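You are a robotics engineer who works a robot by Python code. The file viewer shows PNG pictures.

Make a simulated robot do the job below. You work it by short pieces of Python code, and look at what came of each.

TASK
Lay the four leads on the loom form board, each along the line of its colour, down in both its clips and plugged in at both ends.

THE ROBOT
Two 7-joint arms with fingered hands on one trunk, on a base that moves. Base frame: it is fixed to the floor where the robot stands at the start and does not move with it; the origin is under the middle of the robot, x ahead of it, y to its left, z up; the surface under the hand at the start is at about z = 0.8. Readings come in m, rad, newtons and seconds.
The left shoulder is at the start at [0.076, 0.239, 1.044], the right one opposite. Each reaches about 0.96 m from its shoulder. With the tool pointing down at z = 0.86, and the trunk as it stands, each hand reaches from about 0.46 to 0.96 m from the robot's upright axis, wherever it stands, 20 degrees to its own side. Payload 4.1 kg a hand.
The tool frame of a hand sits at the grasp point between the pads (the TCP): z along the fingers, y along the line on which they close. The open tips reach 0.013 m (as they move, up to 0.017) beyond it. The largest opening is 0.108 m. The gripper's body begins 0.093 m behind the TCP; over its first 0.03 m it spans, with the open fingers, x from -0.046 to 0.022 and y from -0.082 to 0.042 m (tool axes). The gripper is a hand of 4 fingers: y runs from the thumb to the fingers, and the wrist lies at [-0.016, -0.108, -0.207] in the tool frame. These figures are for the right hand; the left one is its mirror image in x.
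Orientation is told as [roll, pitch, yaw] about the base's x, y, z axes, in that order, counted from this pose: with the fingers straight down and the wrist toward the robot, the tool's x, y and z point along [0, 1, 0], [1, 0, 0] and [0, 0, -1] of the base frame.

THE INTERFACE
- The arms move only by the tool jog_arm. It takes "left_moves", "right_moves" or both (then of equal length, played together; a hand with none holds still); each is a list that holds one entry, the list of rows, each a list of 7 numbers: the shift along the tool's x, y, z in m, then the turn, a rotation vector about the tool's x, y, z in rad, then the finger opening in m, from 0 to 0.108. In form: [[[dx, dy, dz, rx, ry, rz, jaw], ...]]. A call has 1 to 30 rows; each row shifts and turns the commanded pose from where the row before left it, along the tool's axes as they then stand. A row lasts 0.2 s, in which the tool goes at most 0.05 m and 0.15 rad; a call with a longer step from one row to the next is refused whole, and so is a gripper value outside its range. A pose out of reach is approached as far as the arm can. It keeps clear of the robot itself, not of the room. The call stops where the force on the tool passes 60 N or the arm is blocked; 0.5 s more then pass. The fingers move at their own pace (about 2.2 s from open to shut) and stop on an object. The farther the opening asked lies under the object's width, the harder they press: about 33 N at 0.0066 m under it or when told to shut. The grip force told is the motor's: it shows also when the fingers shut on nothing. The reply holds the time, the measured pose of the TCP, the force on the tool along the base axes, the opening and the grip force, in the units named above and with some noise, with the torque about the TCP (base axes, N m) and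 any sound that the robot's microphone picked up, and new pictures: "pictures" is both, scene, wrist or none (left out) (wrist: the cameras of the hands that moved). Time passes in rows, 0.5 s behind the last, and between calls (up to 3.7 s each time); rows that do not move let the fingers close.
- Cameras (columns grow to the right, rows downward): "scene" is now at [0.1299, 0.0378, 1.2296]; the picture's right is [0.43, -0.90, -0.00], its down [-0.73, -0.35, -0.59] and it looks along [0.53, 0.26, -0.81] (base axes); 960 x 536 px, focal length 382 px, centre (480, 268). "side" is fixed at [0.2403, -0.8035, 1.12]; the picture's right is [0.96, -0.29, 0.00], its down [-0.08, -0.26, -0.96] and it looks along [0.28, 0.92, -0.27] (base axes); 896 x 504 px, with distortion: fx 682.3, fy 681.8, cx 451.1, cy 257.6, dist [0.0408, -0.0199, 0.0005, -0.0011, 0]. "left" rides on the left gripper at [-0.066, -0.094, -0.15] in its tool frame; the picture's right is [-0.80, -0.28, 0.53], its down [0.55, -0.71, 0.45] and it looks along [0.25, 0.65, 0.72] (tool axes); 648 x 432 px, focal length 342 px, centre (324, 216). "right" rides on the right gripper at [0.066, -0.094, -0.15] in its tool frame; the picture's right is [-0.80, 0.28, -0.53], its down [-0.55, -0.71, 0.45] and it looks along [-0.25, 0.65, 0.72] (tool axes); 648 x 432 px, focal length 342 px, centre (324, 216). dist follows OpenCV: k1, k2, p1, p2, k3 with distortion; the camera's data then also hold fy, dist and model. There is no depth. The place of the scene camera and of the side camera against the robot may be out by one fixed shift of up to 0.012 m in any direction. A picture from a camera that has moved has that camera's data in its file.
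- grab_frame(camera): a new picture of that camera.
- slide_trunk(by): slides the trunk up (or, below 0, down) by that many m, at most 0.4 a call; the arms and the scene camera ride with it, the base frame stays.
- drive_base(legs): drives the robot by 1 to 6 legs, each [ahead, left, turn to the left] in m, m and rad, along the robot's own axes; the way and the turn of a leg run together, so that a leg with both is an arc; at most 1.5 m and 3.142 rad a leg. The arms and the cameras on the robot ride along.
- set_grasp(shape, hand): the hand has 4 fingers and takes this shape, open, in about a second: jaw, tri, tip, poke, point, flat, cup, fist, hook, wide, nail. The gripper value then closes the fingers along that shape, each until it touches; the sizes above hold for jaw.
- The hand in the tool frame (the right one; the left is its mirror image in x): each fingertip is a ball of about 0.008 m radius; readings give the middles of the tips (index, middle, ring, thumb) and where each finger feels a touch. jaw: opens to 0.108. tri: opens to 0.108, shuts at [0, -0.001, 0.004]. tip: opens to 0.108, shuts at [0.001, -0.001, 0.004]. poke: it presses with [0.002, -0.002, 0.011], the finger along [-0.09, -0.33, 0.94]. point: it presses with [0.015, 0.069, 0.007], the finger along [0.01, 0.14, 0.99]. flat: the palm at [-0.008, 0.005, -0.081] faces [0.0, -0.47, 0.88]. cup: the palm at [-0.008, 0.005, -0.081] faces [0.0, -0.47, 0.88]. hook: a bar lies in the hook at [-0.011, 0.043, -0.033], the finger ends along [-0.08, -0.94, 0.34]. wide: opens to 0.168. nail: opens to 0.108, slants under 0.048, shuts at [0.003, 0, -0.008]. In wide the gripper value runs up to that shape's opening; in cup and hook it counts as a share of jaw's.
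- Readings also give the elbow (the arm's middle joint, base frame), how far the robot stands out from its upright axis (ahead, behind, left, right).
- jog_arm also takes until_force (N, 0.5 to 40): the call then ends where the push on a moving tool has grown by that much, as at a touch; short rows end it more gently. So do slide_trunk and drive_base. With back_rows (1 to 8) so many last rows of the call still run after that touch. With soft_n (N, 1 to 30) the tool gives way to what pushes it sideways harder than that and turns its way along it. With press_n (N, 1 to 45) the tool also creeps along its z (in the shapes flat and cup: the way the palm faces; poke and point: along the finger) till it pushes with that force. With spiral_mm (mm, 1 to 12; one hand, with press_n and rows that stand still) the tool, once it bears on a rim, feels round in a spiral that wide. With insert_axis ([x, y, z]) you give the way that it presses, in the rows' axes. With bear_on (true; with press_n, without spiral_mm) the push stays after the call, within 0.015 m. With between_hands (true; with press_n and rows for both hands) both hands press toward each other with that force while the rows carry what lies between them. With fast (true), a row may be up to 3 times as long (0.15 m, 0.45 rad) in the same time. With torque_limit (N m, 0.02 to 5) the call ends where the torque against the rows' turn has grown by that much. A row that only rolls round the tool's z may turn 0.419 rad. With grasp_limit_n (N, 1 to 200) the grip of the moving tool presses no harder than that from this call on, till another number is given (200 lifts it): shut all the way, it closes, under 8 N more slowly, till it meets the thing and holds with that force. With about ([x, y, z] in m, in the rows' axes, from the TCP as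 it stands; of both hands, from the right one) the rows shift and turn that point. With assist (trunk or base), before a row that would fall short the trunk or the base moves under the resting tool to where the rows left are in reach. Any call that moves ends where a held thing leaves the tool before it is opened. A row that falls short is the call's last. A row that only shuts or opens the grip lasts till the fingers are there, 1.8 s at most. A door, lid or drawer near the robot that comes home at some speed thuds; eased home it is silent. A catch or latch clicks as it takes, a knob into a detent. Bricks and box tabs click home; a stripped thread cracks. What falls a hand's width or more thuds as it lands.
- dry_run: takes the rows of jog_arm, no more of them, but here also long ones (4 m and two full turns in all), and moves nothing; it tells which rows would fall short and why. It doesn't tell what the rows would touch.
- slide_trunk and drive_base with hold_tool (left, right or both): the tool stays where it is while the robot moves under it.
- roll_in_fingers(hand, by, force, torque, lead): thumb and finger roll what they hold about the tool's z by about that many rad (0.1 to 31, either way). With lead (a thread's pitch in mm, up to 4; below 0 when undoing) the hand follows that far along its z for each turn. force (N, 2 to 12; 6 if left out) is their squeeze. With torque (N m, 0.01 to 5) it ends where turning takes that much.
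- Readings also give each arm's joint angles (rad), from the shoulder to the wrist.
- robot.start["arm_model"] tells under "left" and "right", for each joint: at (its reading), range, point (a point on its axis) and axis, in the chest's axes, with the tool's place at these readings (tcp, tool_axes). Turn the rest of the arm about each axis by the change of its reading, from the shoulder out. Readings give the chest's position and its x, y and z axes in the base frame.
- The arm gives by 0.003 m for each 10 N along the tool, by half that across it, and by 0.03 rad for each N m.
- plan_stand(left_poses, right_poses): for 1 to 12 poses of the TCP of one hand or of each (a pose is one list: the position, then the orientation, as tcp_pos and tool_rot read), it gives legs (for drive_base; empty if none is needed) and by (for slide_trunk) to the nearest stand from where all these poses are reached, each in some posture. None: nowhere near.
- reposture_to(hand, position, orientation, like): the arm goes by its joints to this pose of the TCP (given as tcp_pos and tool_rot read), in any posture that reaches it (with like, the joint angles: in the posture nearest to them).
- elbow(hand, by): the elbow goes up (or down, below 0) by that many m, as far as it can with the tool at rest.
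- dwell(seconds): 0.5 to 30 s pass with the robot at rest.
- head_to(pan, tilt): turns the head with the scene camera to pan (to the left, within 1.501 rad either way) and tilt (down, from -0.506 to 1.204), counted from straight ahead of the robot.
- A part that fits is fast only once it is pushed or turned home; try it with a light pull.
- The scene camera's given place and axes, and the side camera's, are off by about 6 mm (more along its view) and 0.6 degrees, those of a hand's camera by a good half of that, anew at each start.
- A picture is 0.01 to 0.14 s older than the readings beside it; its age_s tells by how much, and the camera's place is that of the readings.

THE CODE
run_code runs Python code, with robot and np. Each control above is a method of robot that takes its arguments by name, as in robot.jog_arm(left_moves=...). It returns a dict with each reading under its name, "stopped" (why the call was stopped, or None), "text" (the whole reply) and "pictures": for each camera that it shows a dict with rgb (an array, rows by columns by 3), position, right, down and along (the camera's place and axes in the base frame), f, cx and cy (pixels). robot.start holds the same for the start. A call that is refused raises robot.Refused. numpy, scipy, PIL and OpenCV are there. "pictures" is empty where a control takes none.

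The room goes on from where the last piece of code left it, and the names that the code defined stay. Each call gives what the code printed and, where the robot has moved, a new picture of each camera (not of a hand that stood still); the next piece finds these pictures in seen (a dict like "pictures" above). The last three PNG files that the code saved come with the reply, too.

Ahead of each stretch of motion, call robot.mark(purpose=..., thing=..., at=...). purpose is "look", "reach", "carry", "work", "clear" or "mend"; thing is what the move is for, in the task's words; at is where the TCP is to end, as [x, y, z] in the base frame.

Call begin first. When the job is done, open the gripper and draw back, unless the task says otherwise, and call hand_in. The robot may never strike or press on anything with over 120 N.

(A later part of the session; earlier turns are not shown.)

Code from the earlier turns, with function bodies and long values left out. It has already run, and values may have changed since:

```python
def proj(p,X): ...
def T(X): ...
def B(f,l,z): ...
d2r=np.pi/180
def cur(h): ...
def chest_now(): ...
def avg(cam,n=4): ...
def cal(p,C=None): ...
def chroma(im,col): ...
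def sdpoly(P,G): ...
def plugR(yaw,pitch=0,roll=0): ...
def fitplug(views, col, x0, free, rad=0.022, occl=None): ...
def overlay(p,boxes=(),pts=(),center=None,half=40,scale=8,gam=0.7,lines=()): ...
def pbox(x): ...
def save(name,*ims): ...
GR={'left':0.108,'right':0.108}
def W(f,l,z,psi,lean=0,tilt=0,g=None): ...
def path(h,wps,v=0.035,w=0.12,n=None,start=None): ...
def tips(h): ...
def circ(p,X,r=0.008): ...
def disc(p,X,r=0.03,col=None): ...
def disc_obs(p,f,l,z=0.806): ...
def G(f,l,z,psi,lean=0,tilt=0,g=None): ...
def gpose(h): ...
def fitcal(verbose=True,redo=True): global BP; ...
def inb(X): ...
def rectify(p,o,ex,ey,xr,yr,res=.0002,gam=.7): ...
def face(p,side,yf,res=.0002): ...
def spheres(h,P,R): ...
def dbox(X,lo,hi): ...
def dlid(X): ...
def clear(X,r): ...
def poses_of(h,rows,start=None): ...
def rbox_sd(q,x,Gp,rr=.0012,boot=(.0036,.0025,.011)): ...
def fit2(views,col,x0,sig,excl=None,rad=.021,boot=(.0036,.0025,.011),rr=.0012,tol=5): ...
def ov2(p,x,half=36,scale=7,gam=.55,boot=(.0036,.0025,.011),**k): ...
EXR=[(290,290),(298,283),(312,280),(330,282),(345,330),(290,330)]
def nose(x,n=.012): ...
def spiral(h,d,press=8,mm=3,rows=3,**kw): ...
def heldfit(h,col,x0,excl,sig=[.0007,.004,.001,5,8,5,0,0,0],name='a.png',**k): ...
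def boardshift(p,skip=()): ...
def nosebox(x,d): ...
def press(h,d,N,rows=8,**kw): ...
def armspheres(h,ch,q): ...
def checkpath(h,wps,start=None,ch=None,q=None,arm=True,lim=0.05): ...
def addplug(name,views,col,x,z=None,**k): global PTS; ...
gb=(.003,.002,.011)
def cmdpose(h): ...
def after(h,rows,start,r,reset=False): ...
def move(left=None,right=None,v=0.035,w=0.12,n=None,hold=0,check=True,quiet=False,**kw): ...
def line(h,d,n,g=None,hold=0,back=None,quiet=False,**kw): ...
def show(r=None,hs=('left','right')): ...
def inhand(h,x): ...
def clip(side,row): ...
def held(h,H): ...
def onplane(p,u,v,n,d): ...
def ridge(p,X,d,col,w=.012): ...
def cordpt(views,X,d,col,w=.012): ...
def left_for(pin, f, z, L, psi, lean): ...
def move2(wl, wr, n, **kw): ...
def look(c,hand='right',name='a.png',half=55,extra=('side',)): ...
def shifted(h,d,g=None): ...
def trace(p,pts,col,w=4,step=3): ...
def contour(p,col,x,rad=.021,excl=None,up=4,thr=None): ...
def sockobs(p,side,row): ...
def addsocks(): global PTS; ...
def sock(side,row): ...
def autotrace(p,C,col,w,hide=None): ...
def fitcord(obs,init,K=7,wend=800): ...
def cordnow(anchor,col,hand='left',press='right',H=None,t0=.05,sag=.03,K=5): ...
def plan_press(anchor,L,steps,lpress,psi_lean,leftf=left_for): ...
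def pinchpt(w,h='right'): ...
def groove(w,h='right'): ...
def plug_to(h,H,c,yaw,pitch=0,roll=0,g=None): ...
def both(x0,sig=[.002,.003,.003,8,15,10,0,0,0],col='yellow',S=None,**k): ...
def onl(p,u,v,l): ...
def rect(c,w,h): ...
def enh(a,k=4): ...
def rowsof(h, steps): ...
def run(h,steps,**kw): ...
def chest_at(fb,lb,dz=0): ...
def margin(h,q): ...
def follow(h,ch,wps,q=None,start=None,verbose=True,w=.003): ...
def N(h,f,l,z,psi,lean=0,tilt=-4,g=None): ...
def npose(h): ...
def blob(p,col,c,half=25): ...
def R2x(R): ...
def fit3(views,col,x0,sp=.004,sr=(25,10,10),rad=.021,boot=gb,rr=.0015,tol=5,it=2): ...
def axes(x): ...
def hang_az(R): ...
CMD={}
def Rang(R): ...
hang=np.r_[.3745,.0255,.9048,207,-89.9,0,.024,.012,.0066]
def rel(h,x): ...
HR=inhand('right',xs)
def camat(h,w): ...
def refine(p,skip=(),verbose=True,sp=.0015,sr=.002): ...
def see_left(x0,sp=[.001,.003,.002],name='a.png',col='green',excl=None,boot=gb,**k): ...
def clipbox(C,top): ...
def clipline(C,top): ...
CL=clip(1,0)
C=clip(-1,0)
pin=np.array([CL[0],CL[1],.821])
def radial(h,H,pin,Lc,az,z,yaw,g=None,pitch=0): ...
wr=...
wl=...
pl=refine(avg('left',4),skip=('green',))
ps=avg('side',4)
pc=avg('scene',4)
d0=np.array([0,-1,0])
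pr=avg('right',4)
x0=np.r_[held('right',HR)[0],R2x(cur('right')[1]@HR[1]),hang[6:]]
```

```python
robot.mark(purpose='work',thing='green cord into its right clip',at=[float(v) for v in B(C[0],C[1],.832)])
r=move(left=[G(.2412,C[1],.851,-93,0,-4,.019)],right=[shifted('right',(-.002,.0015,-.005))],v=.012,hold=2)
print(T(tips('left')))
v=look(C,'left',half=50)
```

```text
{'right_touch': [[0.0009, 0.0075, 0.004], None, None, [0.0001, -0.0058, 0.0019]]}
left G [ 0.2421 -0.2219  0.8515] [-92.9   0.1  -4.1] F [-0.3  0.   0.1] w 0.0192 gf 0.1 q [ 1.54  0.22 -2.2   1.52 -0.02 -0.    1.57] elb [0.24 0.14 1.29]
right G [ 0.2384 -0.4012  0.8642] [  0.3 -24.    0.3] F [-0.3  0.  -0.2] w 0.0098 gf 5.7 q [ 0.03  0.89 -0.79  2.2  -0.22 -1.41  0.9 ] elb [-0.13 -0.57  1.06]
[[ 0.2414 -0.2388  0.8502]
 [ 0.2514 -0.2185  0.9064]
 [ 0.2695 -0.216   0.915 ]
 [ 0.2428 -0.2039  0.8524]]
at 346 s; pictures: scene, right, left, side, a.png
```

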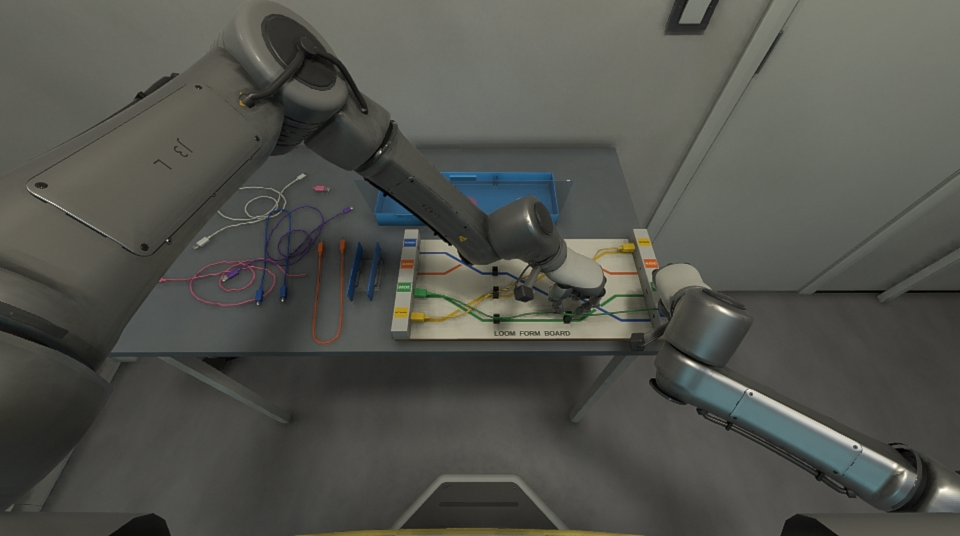

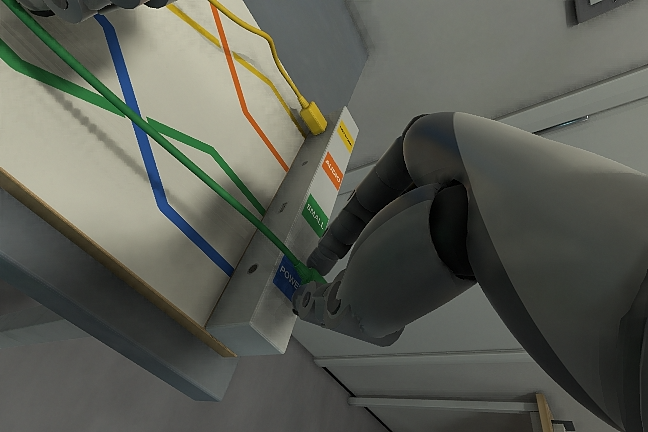

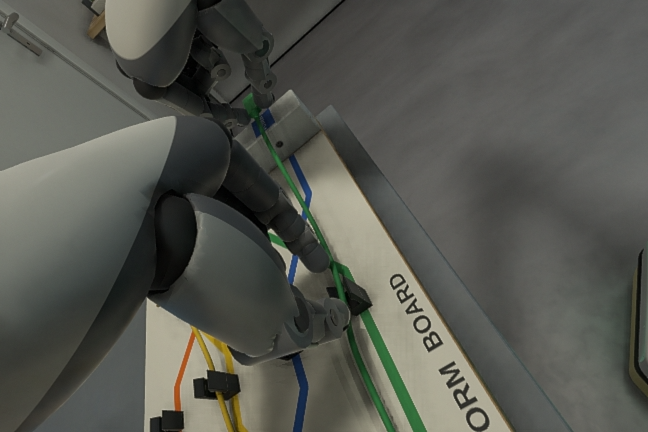

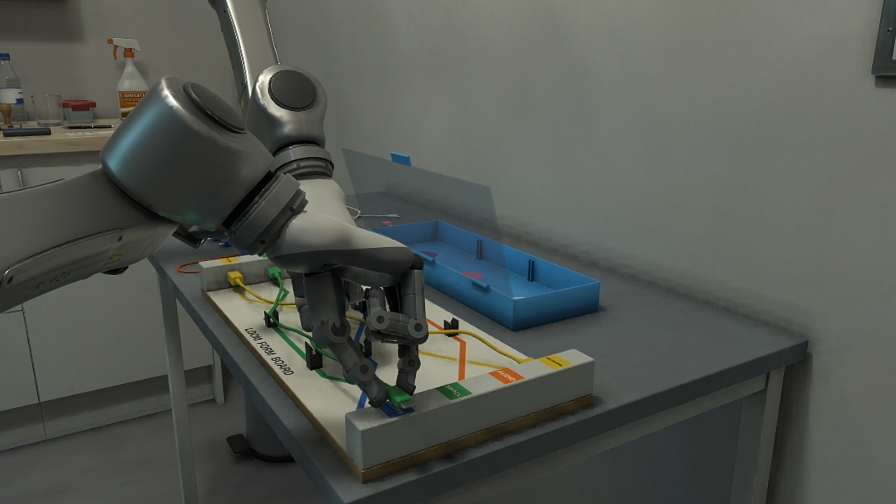

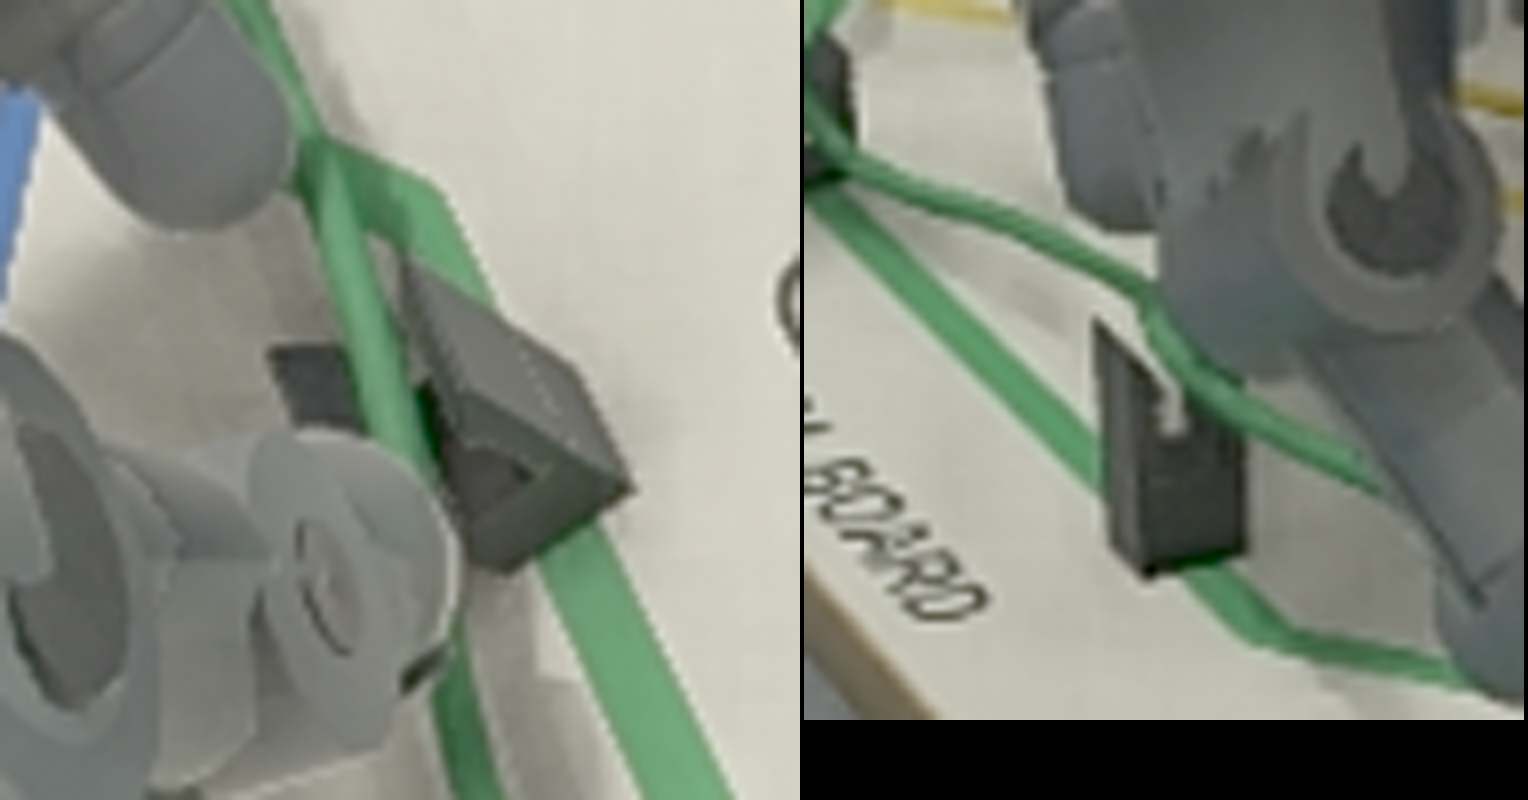

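```python
r=move(left=[G(.2403,C[1],.845,-96,0,-4,.019),G(.2403,C[1],.8315,-95,0,-4,.019)],v=.003,hold=2)
print(T(tips('left')));show(None,('right',))
v=look(C,'left',half=50)
```

```text
{'right_touch': [[0.0006, 0.005, 0.0045], None, None, [0.0002, -0.0066, 0.0023]]}
left G [ 0.2396 -0.2237  0.8314] [-95.4  -0.2  -4.1] F [-0.2 -0.6  2.4] w 0.0166 gf 0.0 q [ 1.5   0.2  -2.2   1.46 -0.03  0.04  1.53] elb [0.24 0.14 1.27]
[[ 0.2386 -0.241   0.8303]
 [ 0.2493 -0.2207  0.8863]
 [ 0.2676 -0.219   0.8947]
 [ 0.2412 -0.2064  0.8313]]
right G [ 0.2383 -0.4008  0.8643] [  0.3 -24.    0.3] F [ 0.2  1.8 -0.5] w 0.0099 gf 5.8 q [ 0.03  0.89 -0.79  2.2  -0.22 -1.41  0.9 ] elb [-0.13 -0.57  1.06]
at 349 s; pictures: scene, left, side, a.png
```

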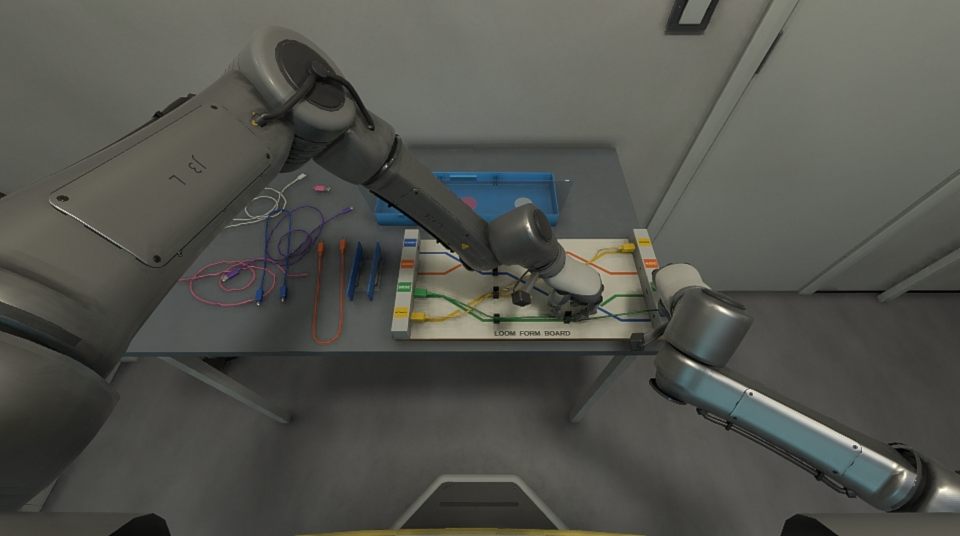

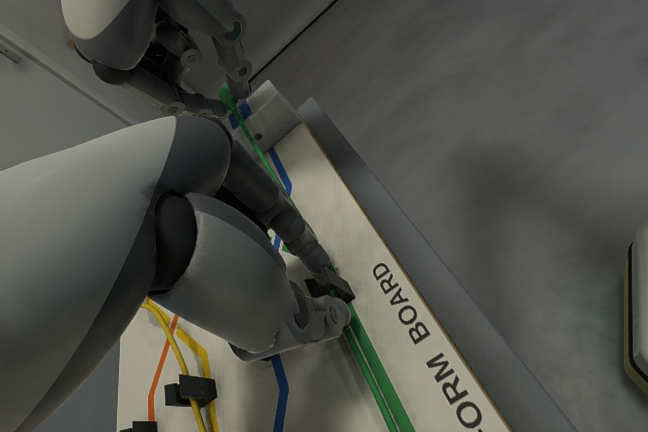

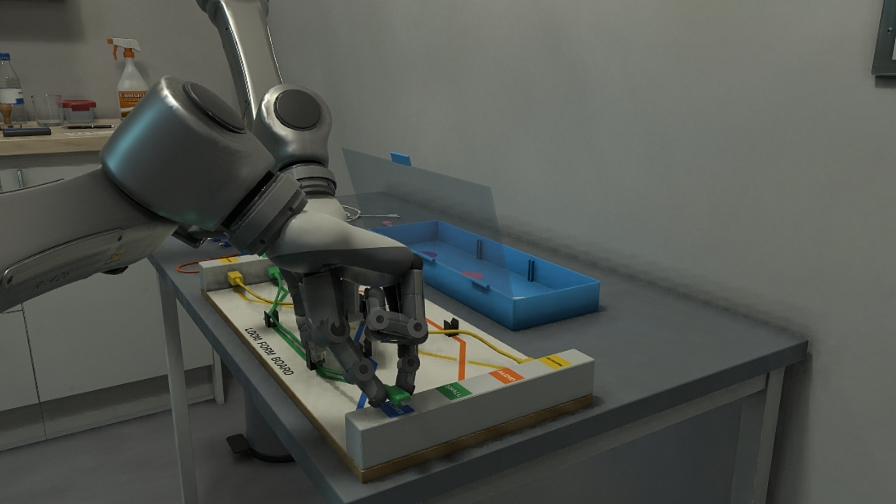

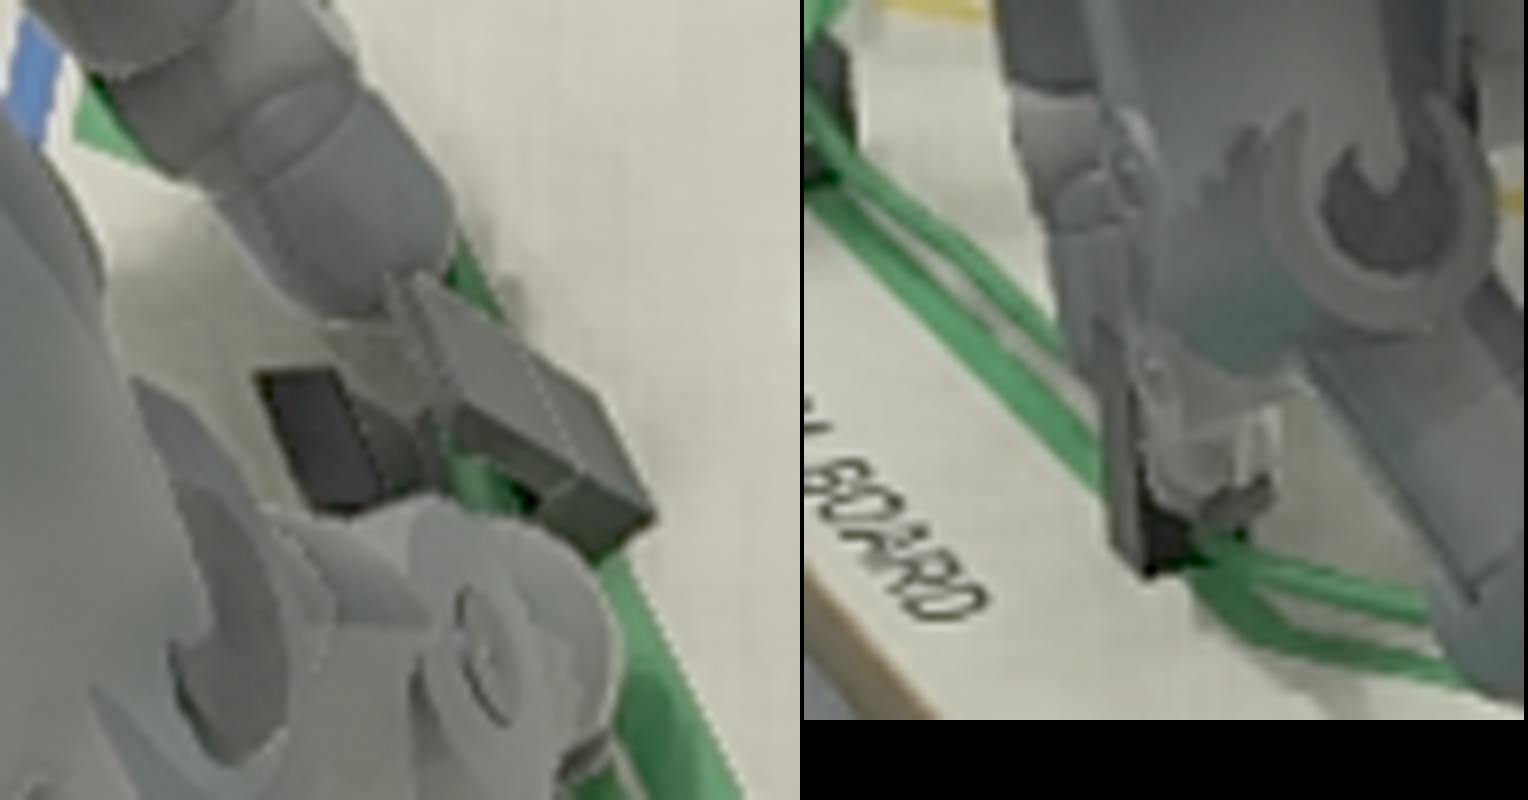

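```python
S=sock(-1,1);print(S)
wl=[G(.2403,C[1],.858,-95,0,-4,.021),G(.27,-.215,.885,-98,0,-4,.021),G(.33,-.21,.888,-102,0,-4,.021),G(.35,-.21,.885,-103,0,-4,.021)]
wr=[shifted('right',(0,.006,0)),plug_to('right',HR,(.262,-.378,.862),-86),plug_to('right',HR,(.288,-.357,.848),-88),plug_to('right',HR,(S[0],-.358,S[2]+.0005),-90)]
follow('left',chest_now(),wl);follow('right',chest_now(),wr)
print(proj(camat('left',wl[-1]),B(*S)))
robot.mark(purpose='carry',thing='green lead, small plug to the right socket',at=[float(v) for v in wr[-1][0]])
r=move2(wl,wr,[3,4,4,4],hold=2)
pl=refine(avg('left',6),skip=('green',));pr=refine(avg('right',5),skip=('green',));ps=avg('side',4);pr['excl']=EXR
x0=np.r_[held('right',HR)[0],R2x(cur('right')[1]@HR[1]),hang[6:]];print(x0[:6])
xs,sd,c=fit3([pr,pl],'green',x0,sp=.002,sr=(5,8,5),rr=.002,tol=4);print(xs[:6],sd,c,nose(xs,.0065));rel('right',xs)
save('a.png',ov2(pr,xs,half=50,scale=7,boot=gb),ov2(pl,xs,half=30,scale=13,boot=gb,pts=[B(*S)]))
v=look(C,'left',name='b.png',half=50)
```

```text
[ 0.2957 -0.3851  0.8301]
[ 0.24  -0.221  0.862] err 0.0000 marg 0.37 q [ 1.55  0.23 -2.19  1.51 -0.02  0.04  1.55] elb [0.24 0.14 1.29] {}
[ 0.27  -0.215  0.889] err 0.0000 marg 0.37 q [ 1.6   0.26 -2.19  1.46 -0.01  0.18  1.52] elb [0.24 0.14 1.31] {}
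[ 0.33  -0.21   0.892] err 0.0000 marg 0.36 q [ 1.58  0.22 -2.21  1.2   0.02  0.43  1.44] elb [0.24 0.13 1.3 ] {}
[ 0.35  -0.21   0.889] err 0.0000 marg 0.35 q [ 1.56  0.19 -2.22  1.09  0.03  0.52  1.41] elb [0.24 0.12 1.29] {'arm-lid': 0.028}
[ 0.238 -0.394  0.869] err 0.0000 marg 0.32 q [ 0.05  0.87 -0.8   2.19 -0.22 -1.43  0.9 ] elb [-0.12 -0.57  1.05] {'Rblk': 0.01}
[ 0.262 -0.372  0.868] err 0.0000 marg 0.36 q [ 0.11  0.84 -0.83  2.16 -0.2  -1.39  0.85] elb [-0.1  -0.56  1.04] {'Rblk': 0.011}
[ 0.288 -0.351  0.854] err 0.0000 marg 0.46 q [ 0.18  0.75 -0.86  2.05 -0.21 -1.42  0.86] elb [-0.07 -0.53  1.02] {'Rblk': 0.023}
[ 0.296 -0.352  0.837] err 0.0000 marg 0.53 q [ 0.19  0.72 -0.86  1.98 -0.22 -1.41  0.89] elb [-0.07 -0.52  1.02] {'Rblk': 0.022}
[312.9962 138.65  ]
{'right_touch': [[0.0006, 0.0055, 0.0041], None, None, [-0.0003, -0.0077, 0.0024]]}
left G [ 0.3511 -0.2088  0.8855] [-103.2    0.1   -3.9] F [ 0.2 -0.2 -0. ] w 0.0194 gf 0.1 q [ 1.56  0.2  -2.2   1.11  0.    0.52  1.44] elb [0.24 0.13 1.29]
right G [ 0.2962 -0.3537  0.8348] [  0.6 -24.2   0.7] F [ 0.3 -0.2  0.1] w 0.0095 gf 5.9 q [ 0.18  0.73 -0.86  2.   -0.23 -1.42  0.89] elb [-0.07 -0.52  1.02]
left lines 45 [('blue', 3), ('blue', 4), ('blue', 5), ('blue', 6), ('orange', 3), ('orange', 4), ('orange', 5), ('yellow', 3), ('yellow', 4), ('yellow', 5)] shift mm [-0.2 -0.   0.7] sd [0.5 0.5 0.6] cost 0.034
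right lines 48 [('blue', 4), ('blue', 5), ('blue', 6), ('orange', 4), ('orange', 5), ('yellow', 4), ('yellow', 5), ('yellow', 6)] shift mm [0.4 0.  0. ] sd [0.2 0.4 0.5] cost 0.108
[  0.2956  -0.3582   0.8322 -89.9247   0.0603   0.0932]
[  0.2962  -0.3593   0.833  -92.2909   4.9908  -3.1857] [0.0002 0.0003 0.0003 3.1514 1.0179 0.8862] 0.07178406138181082 [ 0.2954 -0.3777  0.8346]
plug centre from the tips (nose, side, up) mm [ 6.   1.5 -2.4] tip line in plug axes [-0.08  0.99  0.08]
at 353 s; pictures: scene, right, left, side, a.png, b.png
```

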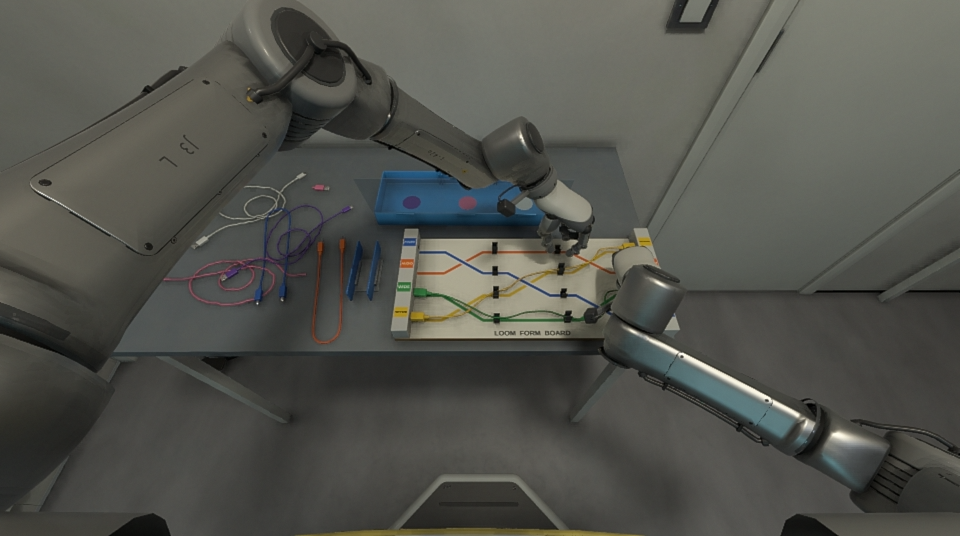

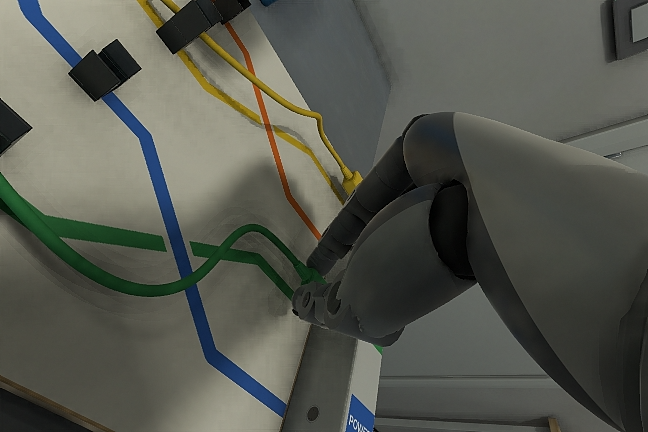

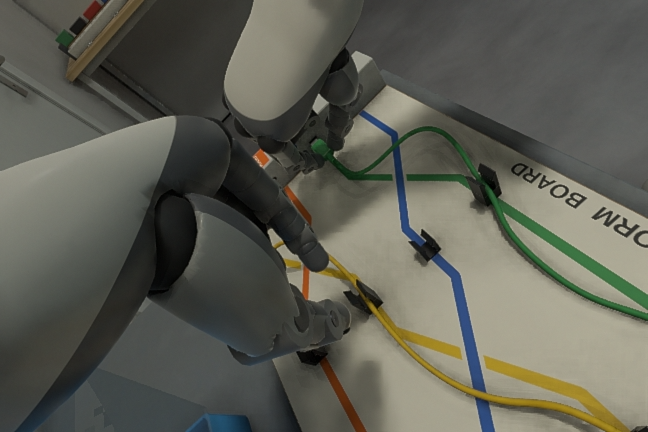

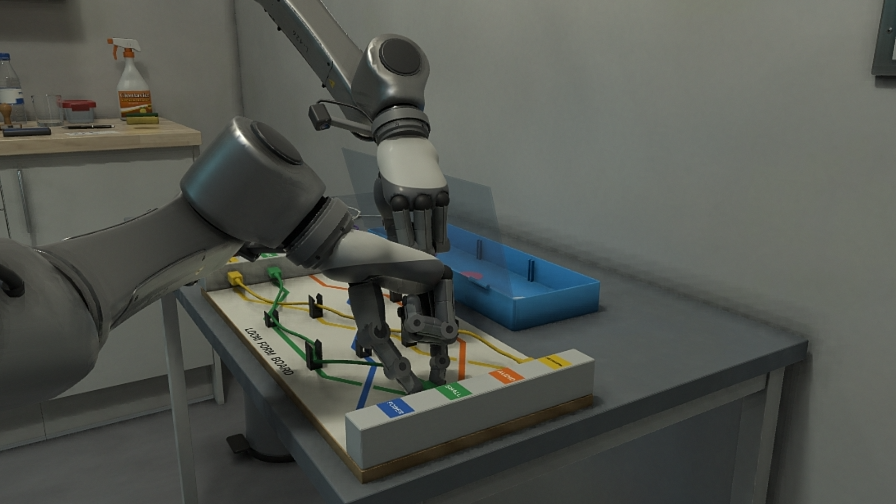

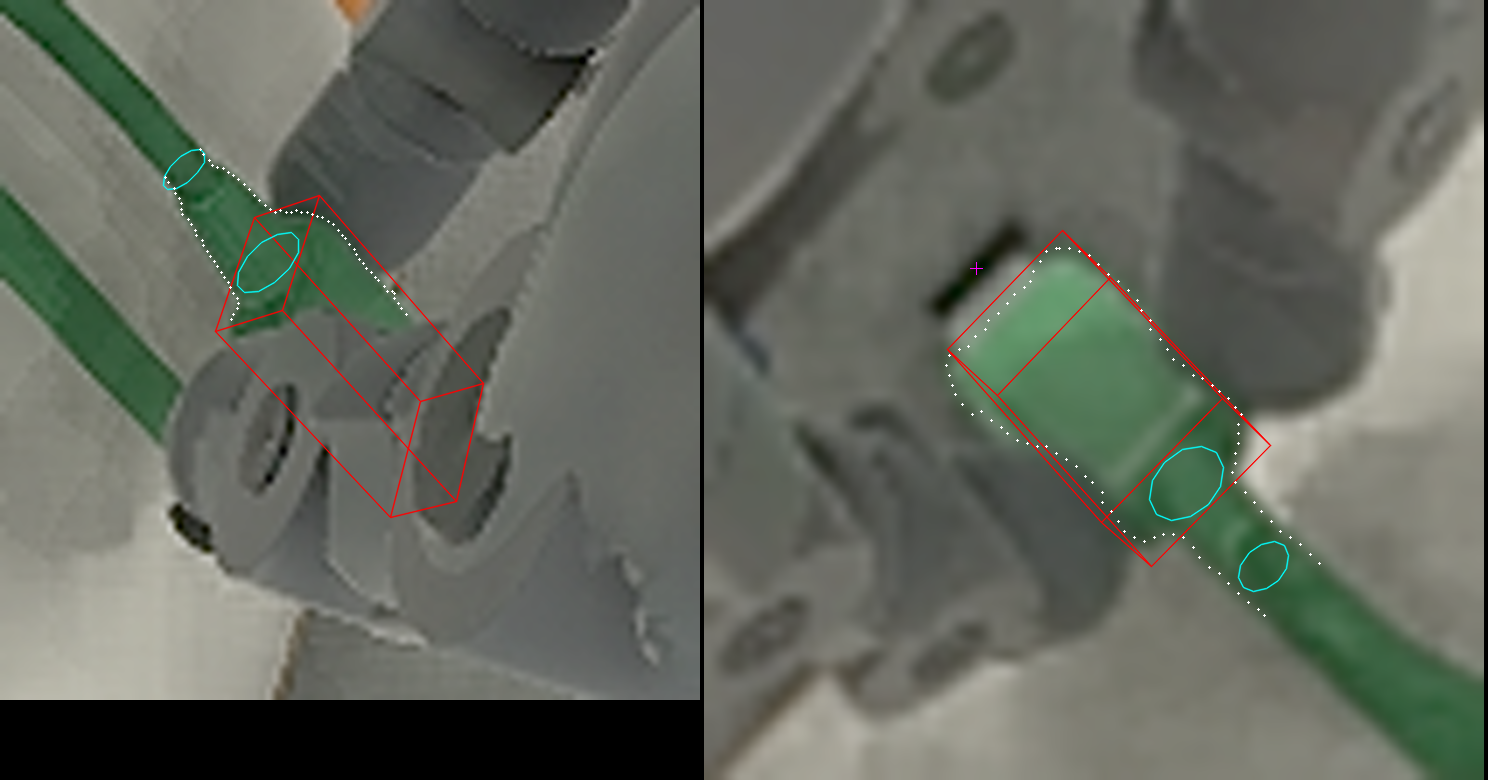

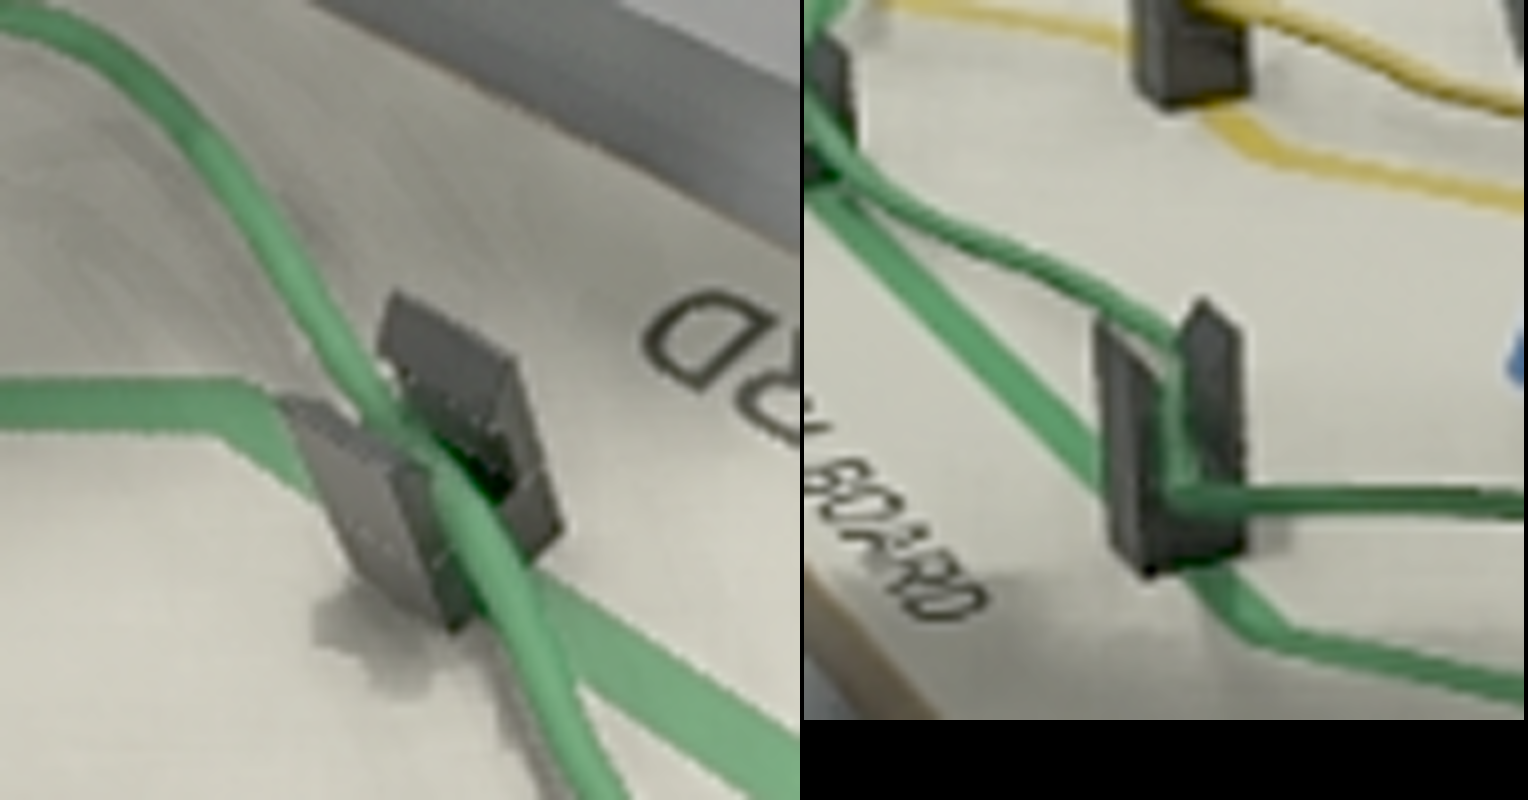

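```python
print('cord in right clip',cordpt([pl,ps],[C[0],C[1]+.012,.829],[.3,1,0],'green',.006),cordpt([pl,ps],[C[0],C[1]-.012,.829],[.3,1,0],'green',.006))
q=cal(pl);print(T(q['position']))
so=sockobs(pl,-1,1);print(so)
HR=inhand('right',np.r_[xs[:3]-pr['shift'],xs[3:]]);CMD['right']=None
tgt=np.array([S[0],-.383+.0185,S[2]+.0002])-pr['shift']
r=move(right=[plug_to('right',HR,tgt,-90,0.5,-1)],v=.003,w=.04,hold=2)
def see_right(x0,col='green',boot=gb,nl=.0065,nw=.0083,nh=.0025,hole=(.0094,.0035),skip=('green',),rr=.002):
    pl=refine(avg('left',6),skip=skip,verbose=False);pr=refine(avg('right',5),skip=skip,verbose=False);pr['excl']=EXR
    x_,sd,c=fit3([pr,pl],col,x0,sp=.002,sr=(4,5,4),rr=rr,tol=4,boot=boot);print('plug',x_[:6],round(c,3),'nose',nose(x_,nl),'front',nose(x_,0),'shift',pr.get('shift'))
    Rp=plugR(*x_[3:6]);cc=B(*x_[:3]);nb=np.array([cc+Rp@[a,b*nw/2,nh/2] for a,b in[(x_[6]/2,-1),(x_[6]/2+nl,-1),(x_[6]/2+nl,1),(x_[6]/2,1)]])
    save('a.png',ov2(pr,x_,half=50,scale=7,boot=boot),ov2(pl,x_,half=28,scale=13,boot=boot))
    save('b.png',enh(overlay(pl,center=B(*S),half=18,scale=22,gam=1,lines=[rect(S,*hole),nb]),2.5),enh(overlay(pl,center=B(*S),half=18,scale=22,gam=1),2.5));return x_,pl,pr
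xs,pl,pr=see_right(np.r_[tgt+pr['shift'],-90,.5,-1,hang[6:]])
```

```text
cord in right clip [ 0.2443 -0.2106  0.8318] [ 0.2369 -0.2324  0.8276]
[ 0.3082 -0.1038  1.0366]
None
{'right_touch': [[0.0011, 0.0063, 0.0047], None, None, [-0.0011, -0.0066, 0.0031]]}
right G [ 0.2966 -0.3581  0.8309] [  2.9 -19.8   3.1] F [-0.2 -0.1 -0.1] w 0.0096 gf 6.0 q [ 0.14  0.78 -0.84  2.01 -0.22 -1.27  0.94] elb [-0.09 -0.54  1.03]
plug [  0.2961  -0.3632   0.8293 -88.0739  -1.2012  -2.8514] 0.07 nose [ 0.2967 -0.3817  0.8289] front [ 0.2965 -0.3752  0.829 ] shift [ 0.0001 -0.0008  0.0002]
at 355 s; pictures: scene, right, side, a.png, b.png
```

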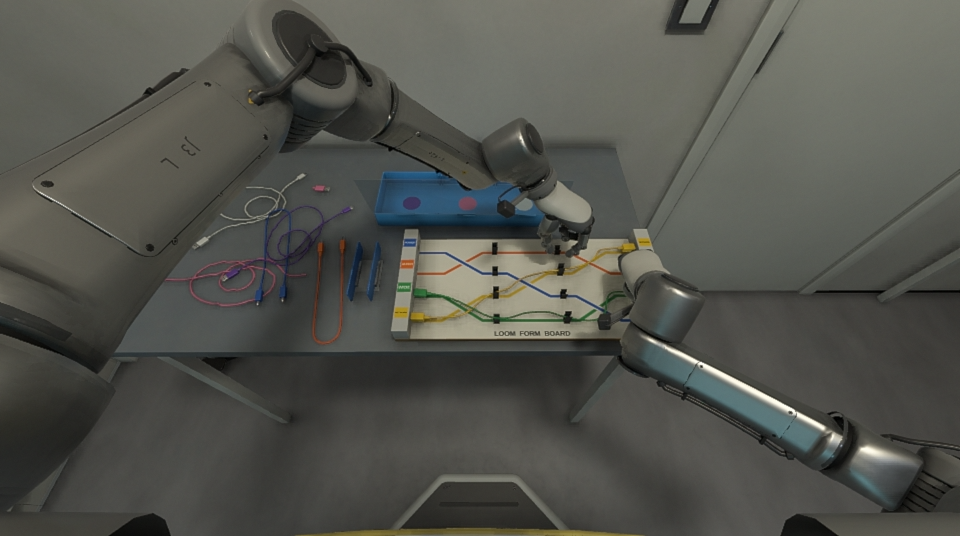

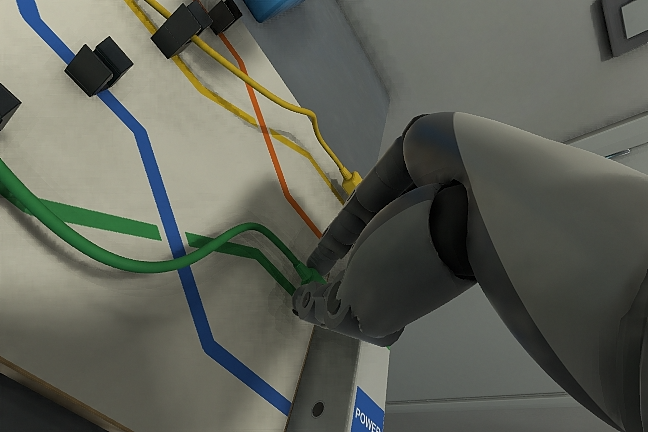

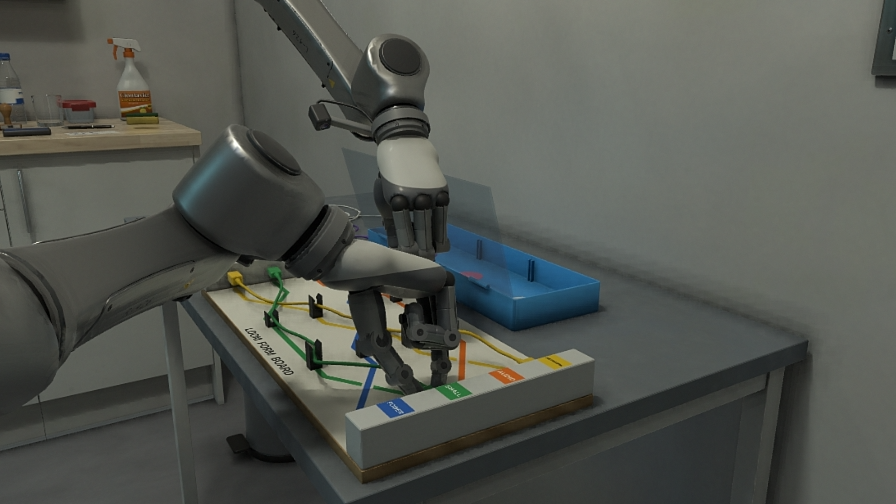

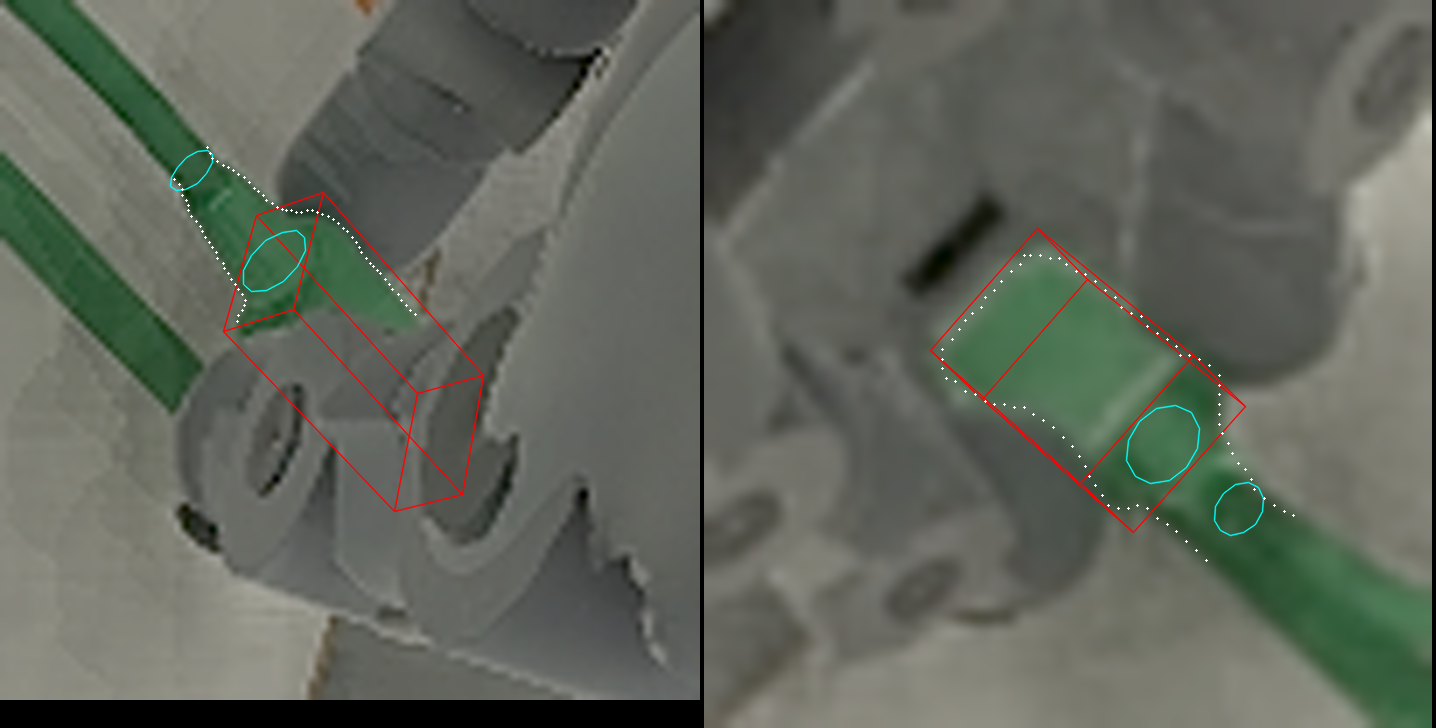

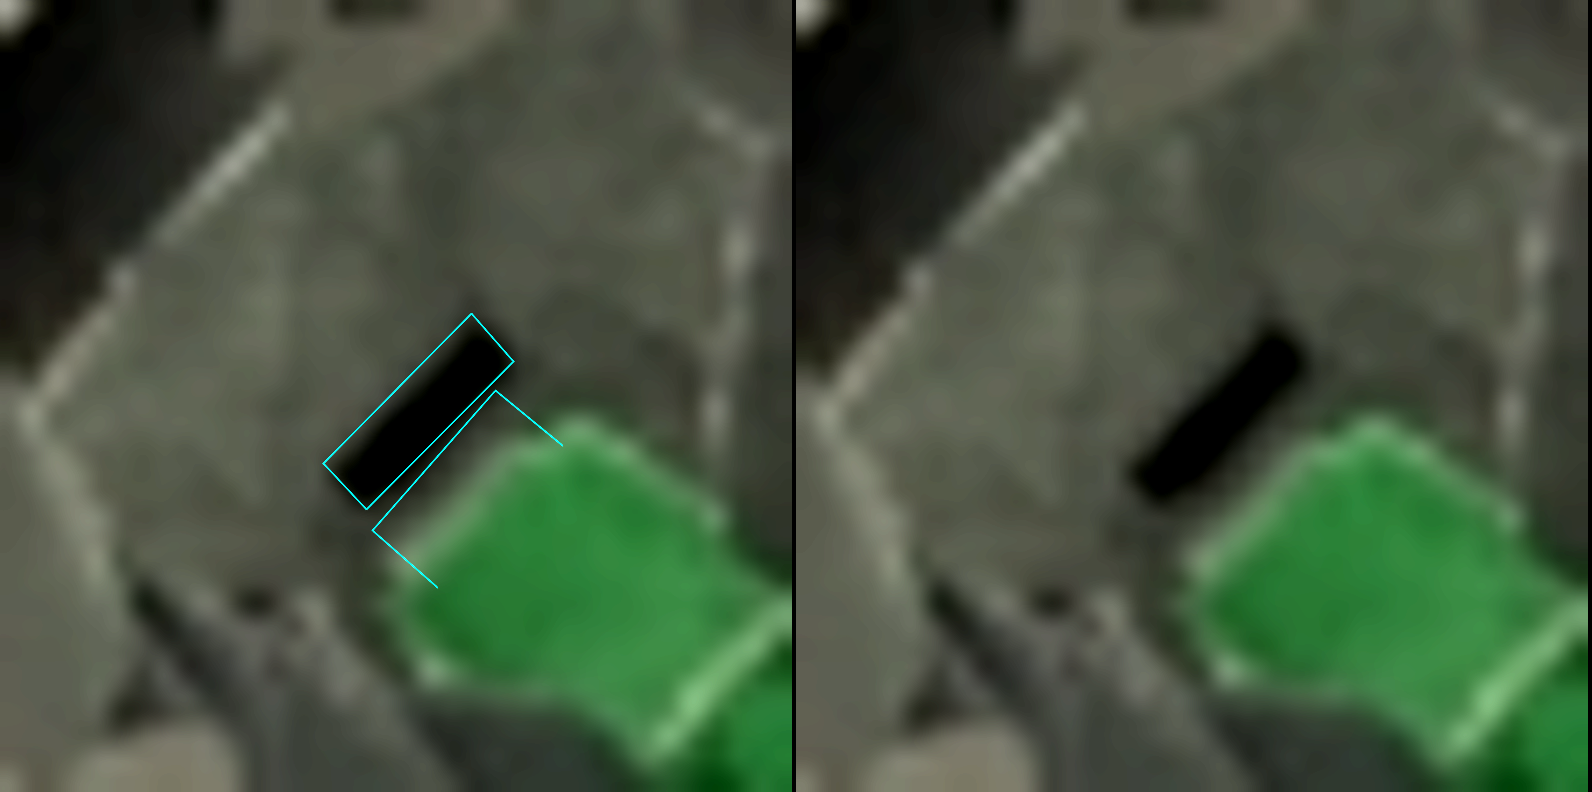

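```python
robot.mark(purpose='work',thing='green lead, small plug into the right socket',at=[float(v) for v in cur('right')[0]+B(0,-.01,0)])
r=run('right',[((-.0010,-.0005,.0010),GR['right'])]+[((0,-.0015,0),GR['right'])]*6,until_force=2.0)
x0=xs.copy();x0[:3]+=[-.001,-.005,.001]
xs,pl,pr=see_right(x0)
```

```text
STOPPED stopped in row 4 (right hand): the force on the tool changed by as much as was asked; the comma
{'right_touch': [[0.0014, 0.0064, 0.0035], None, None, [-0.0002, -0.0061, 0.0031]]}
right G [ 0.295  -0.3589  0.8311] [  2.9 -19.8   3.1] F [0.1 1.1 0.2] w 0.01 gf 6.1 q [ 0.13  0.78 -0.84  2.02 -0.22 -1.27  0.94] elb [-0.09 -0.54  1.03]
plug [  0.2952  -0.3643   0.8302 -89.095   -2.521   -2.8395] 0.075 nose [ 0.2955 -0.3828  0.8294] front [ 0.2954 -0.3763  0.8296] shift [-0.0008  0.0002 -0.0001]
at 356 s; pictures: scene, side, a.png, b.png
```

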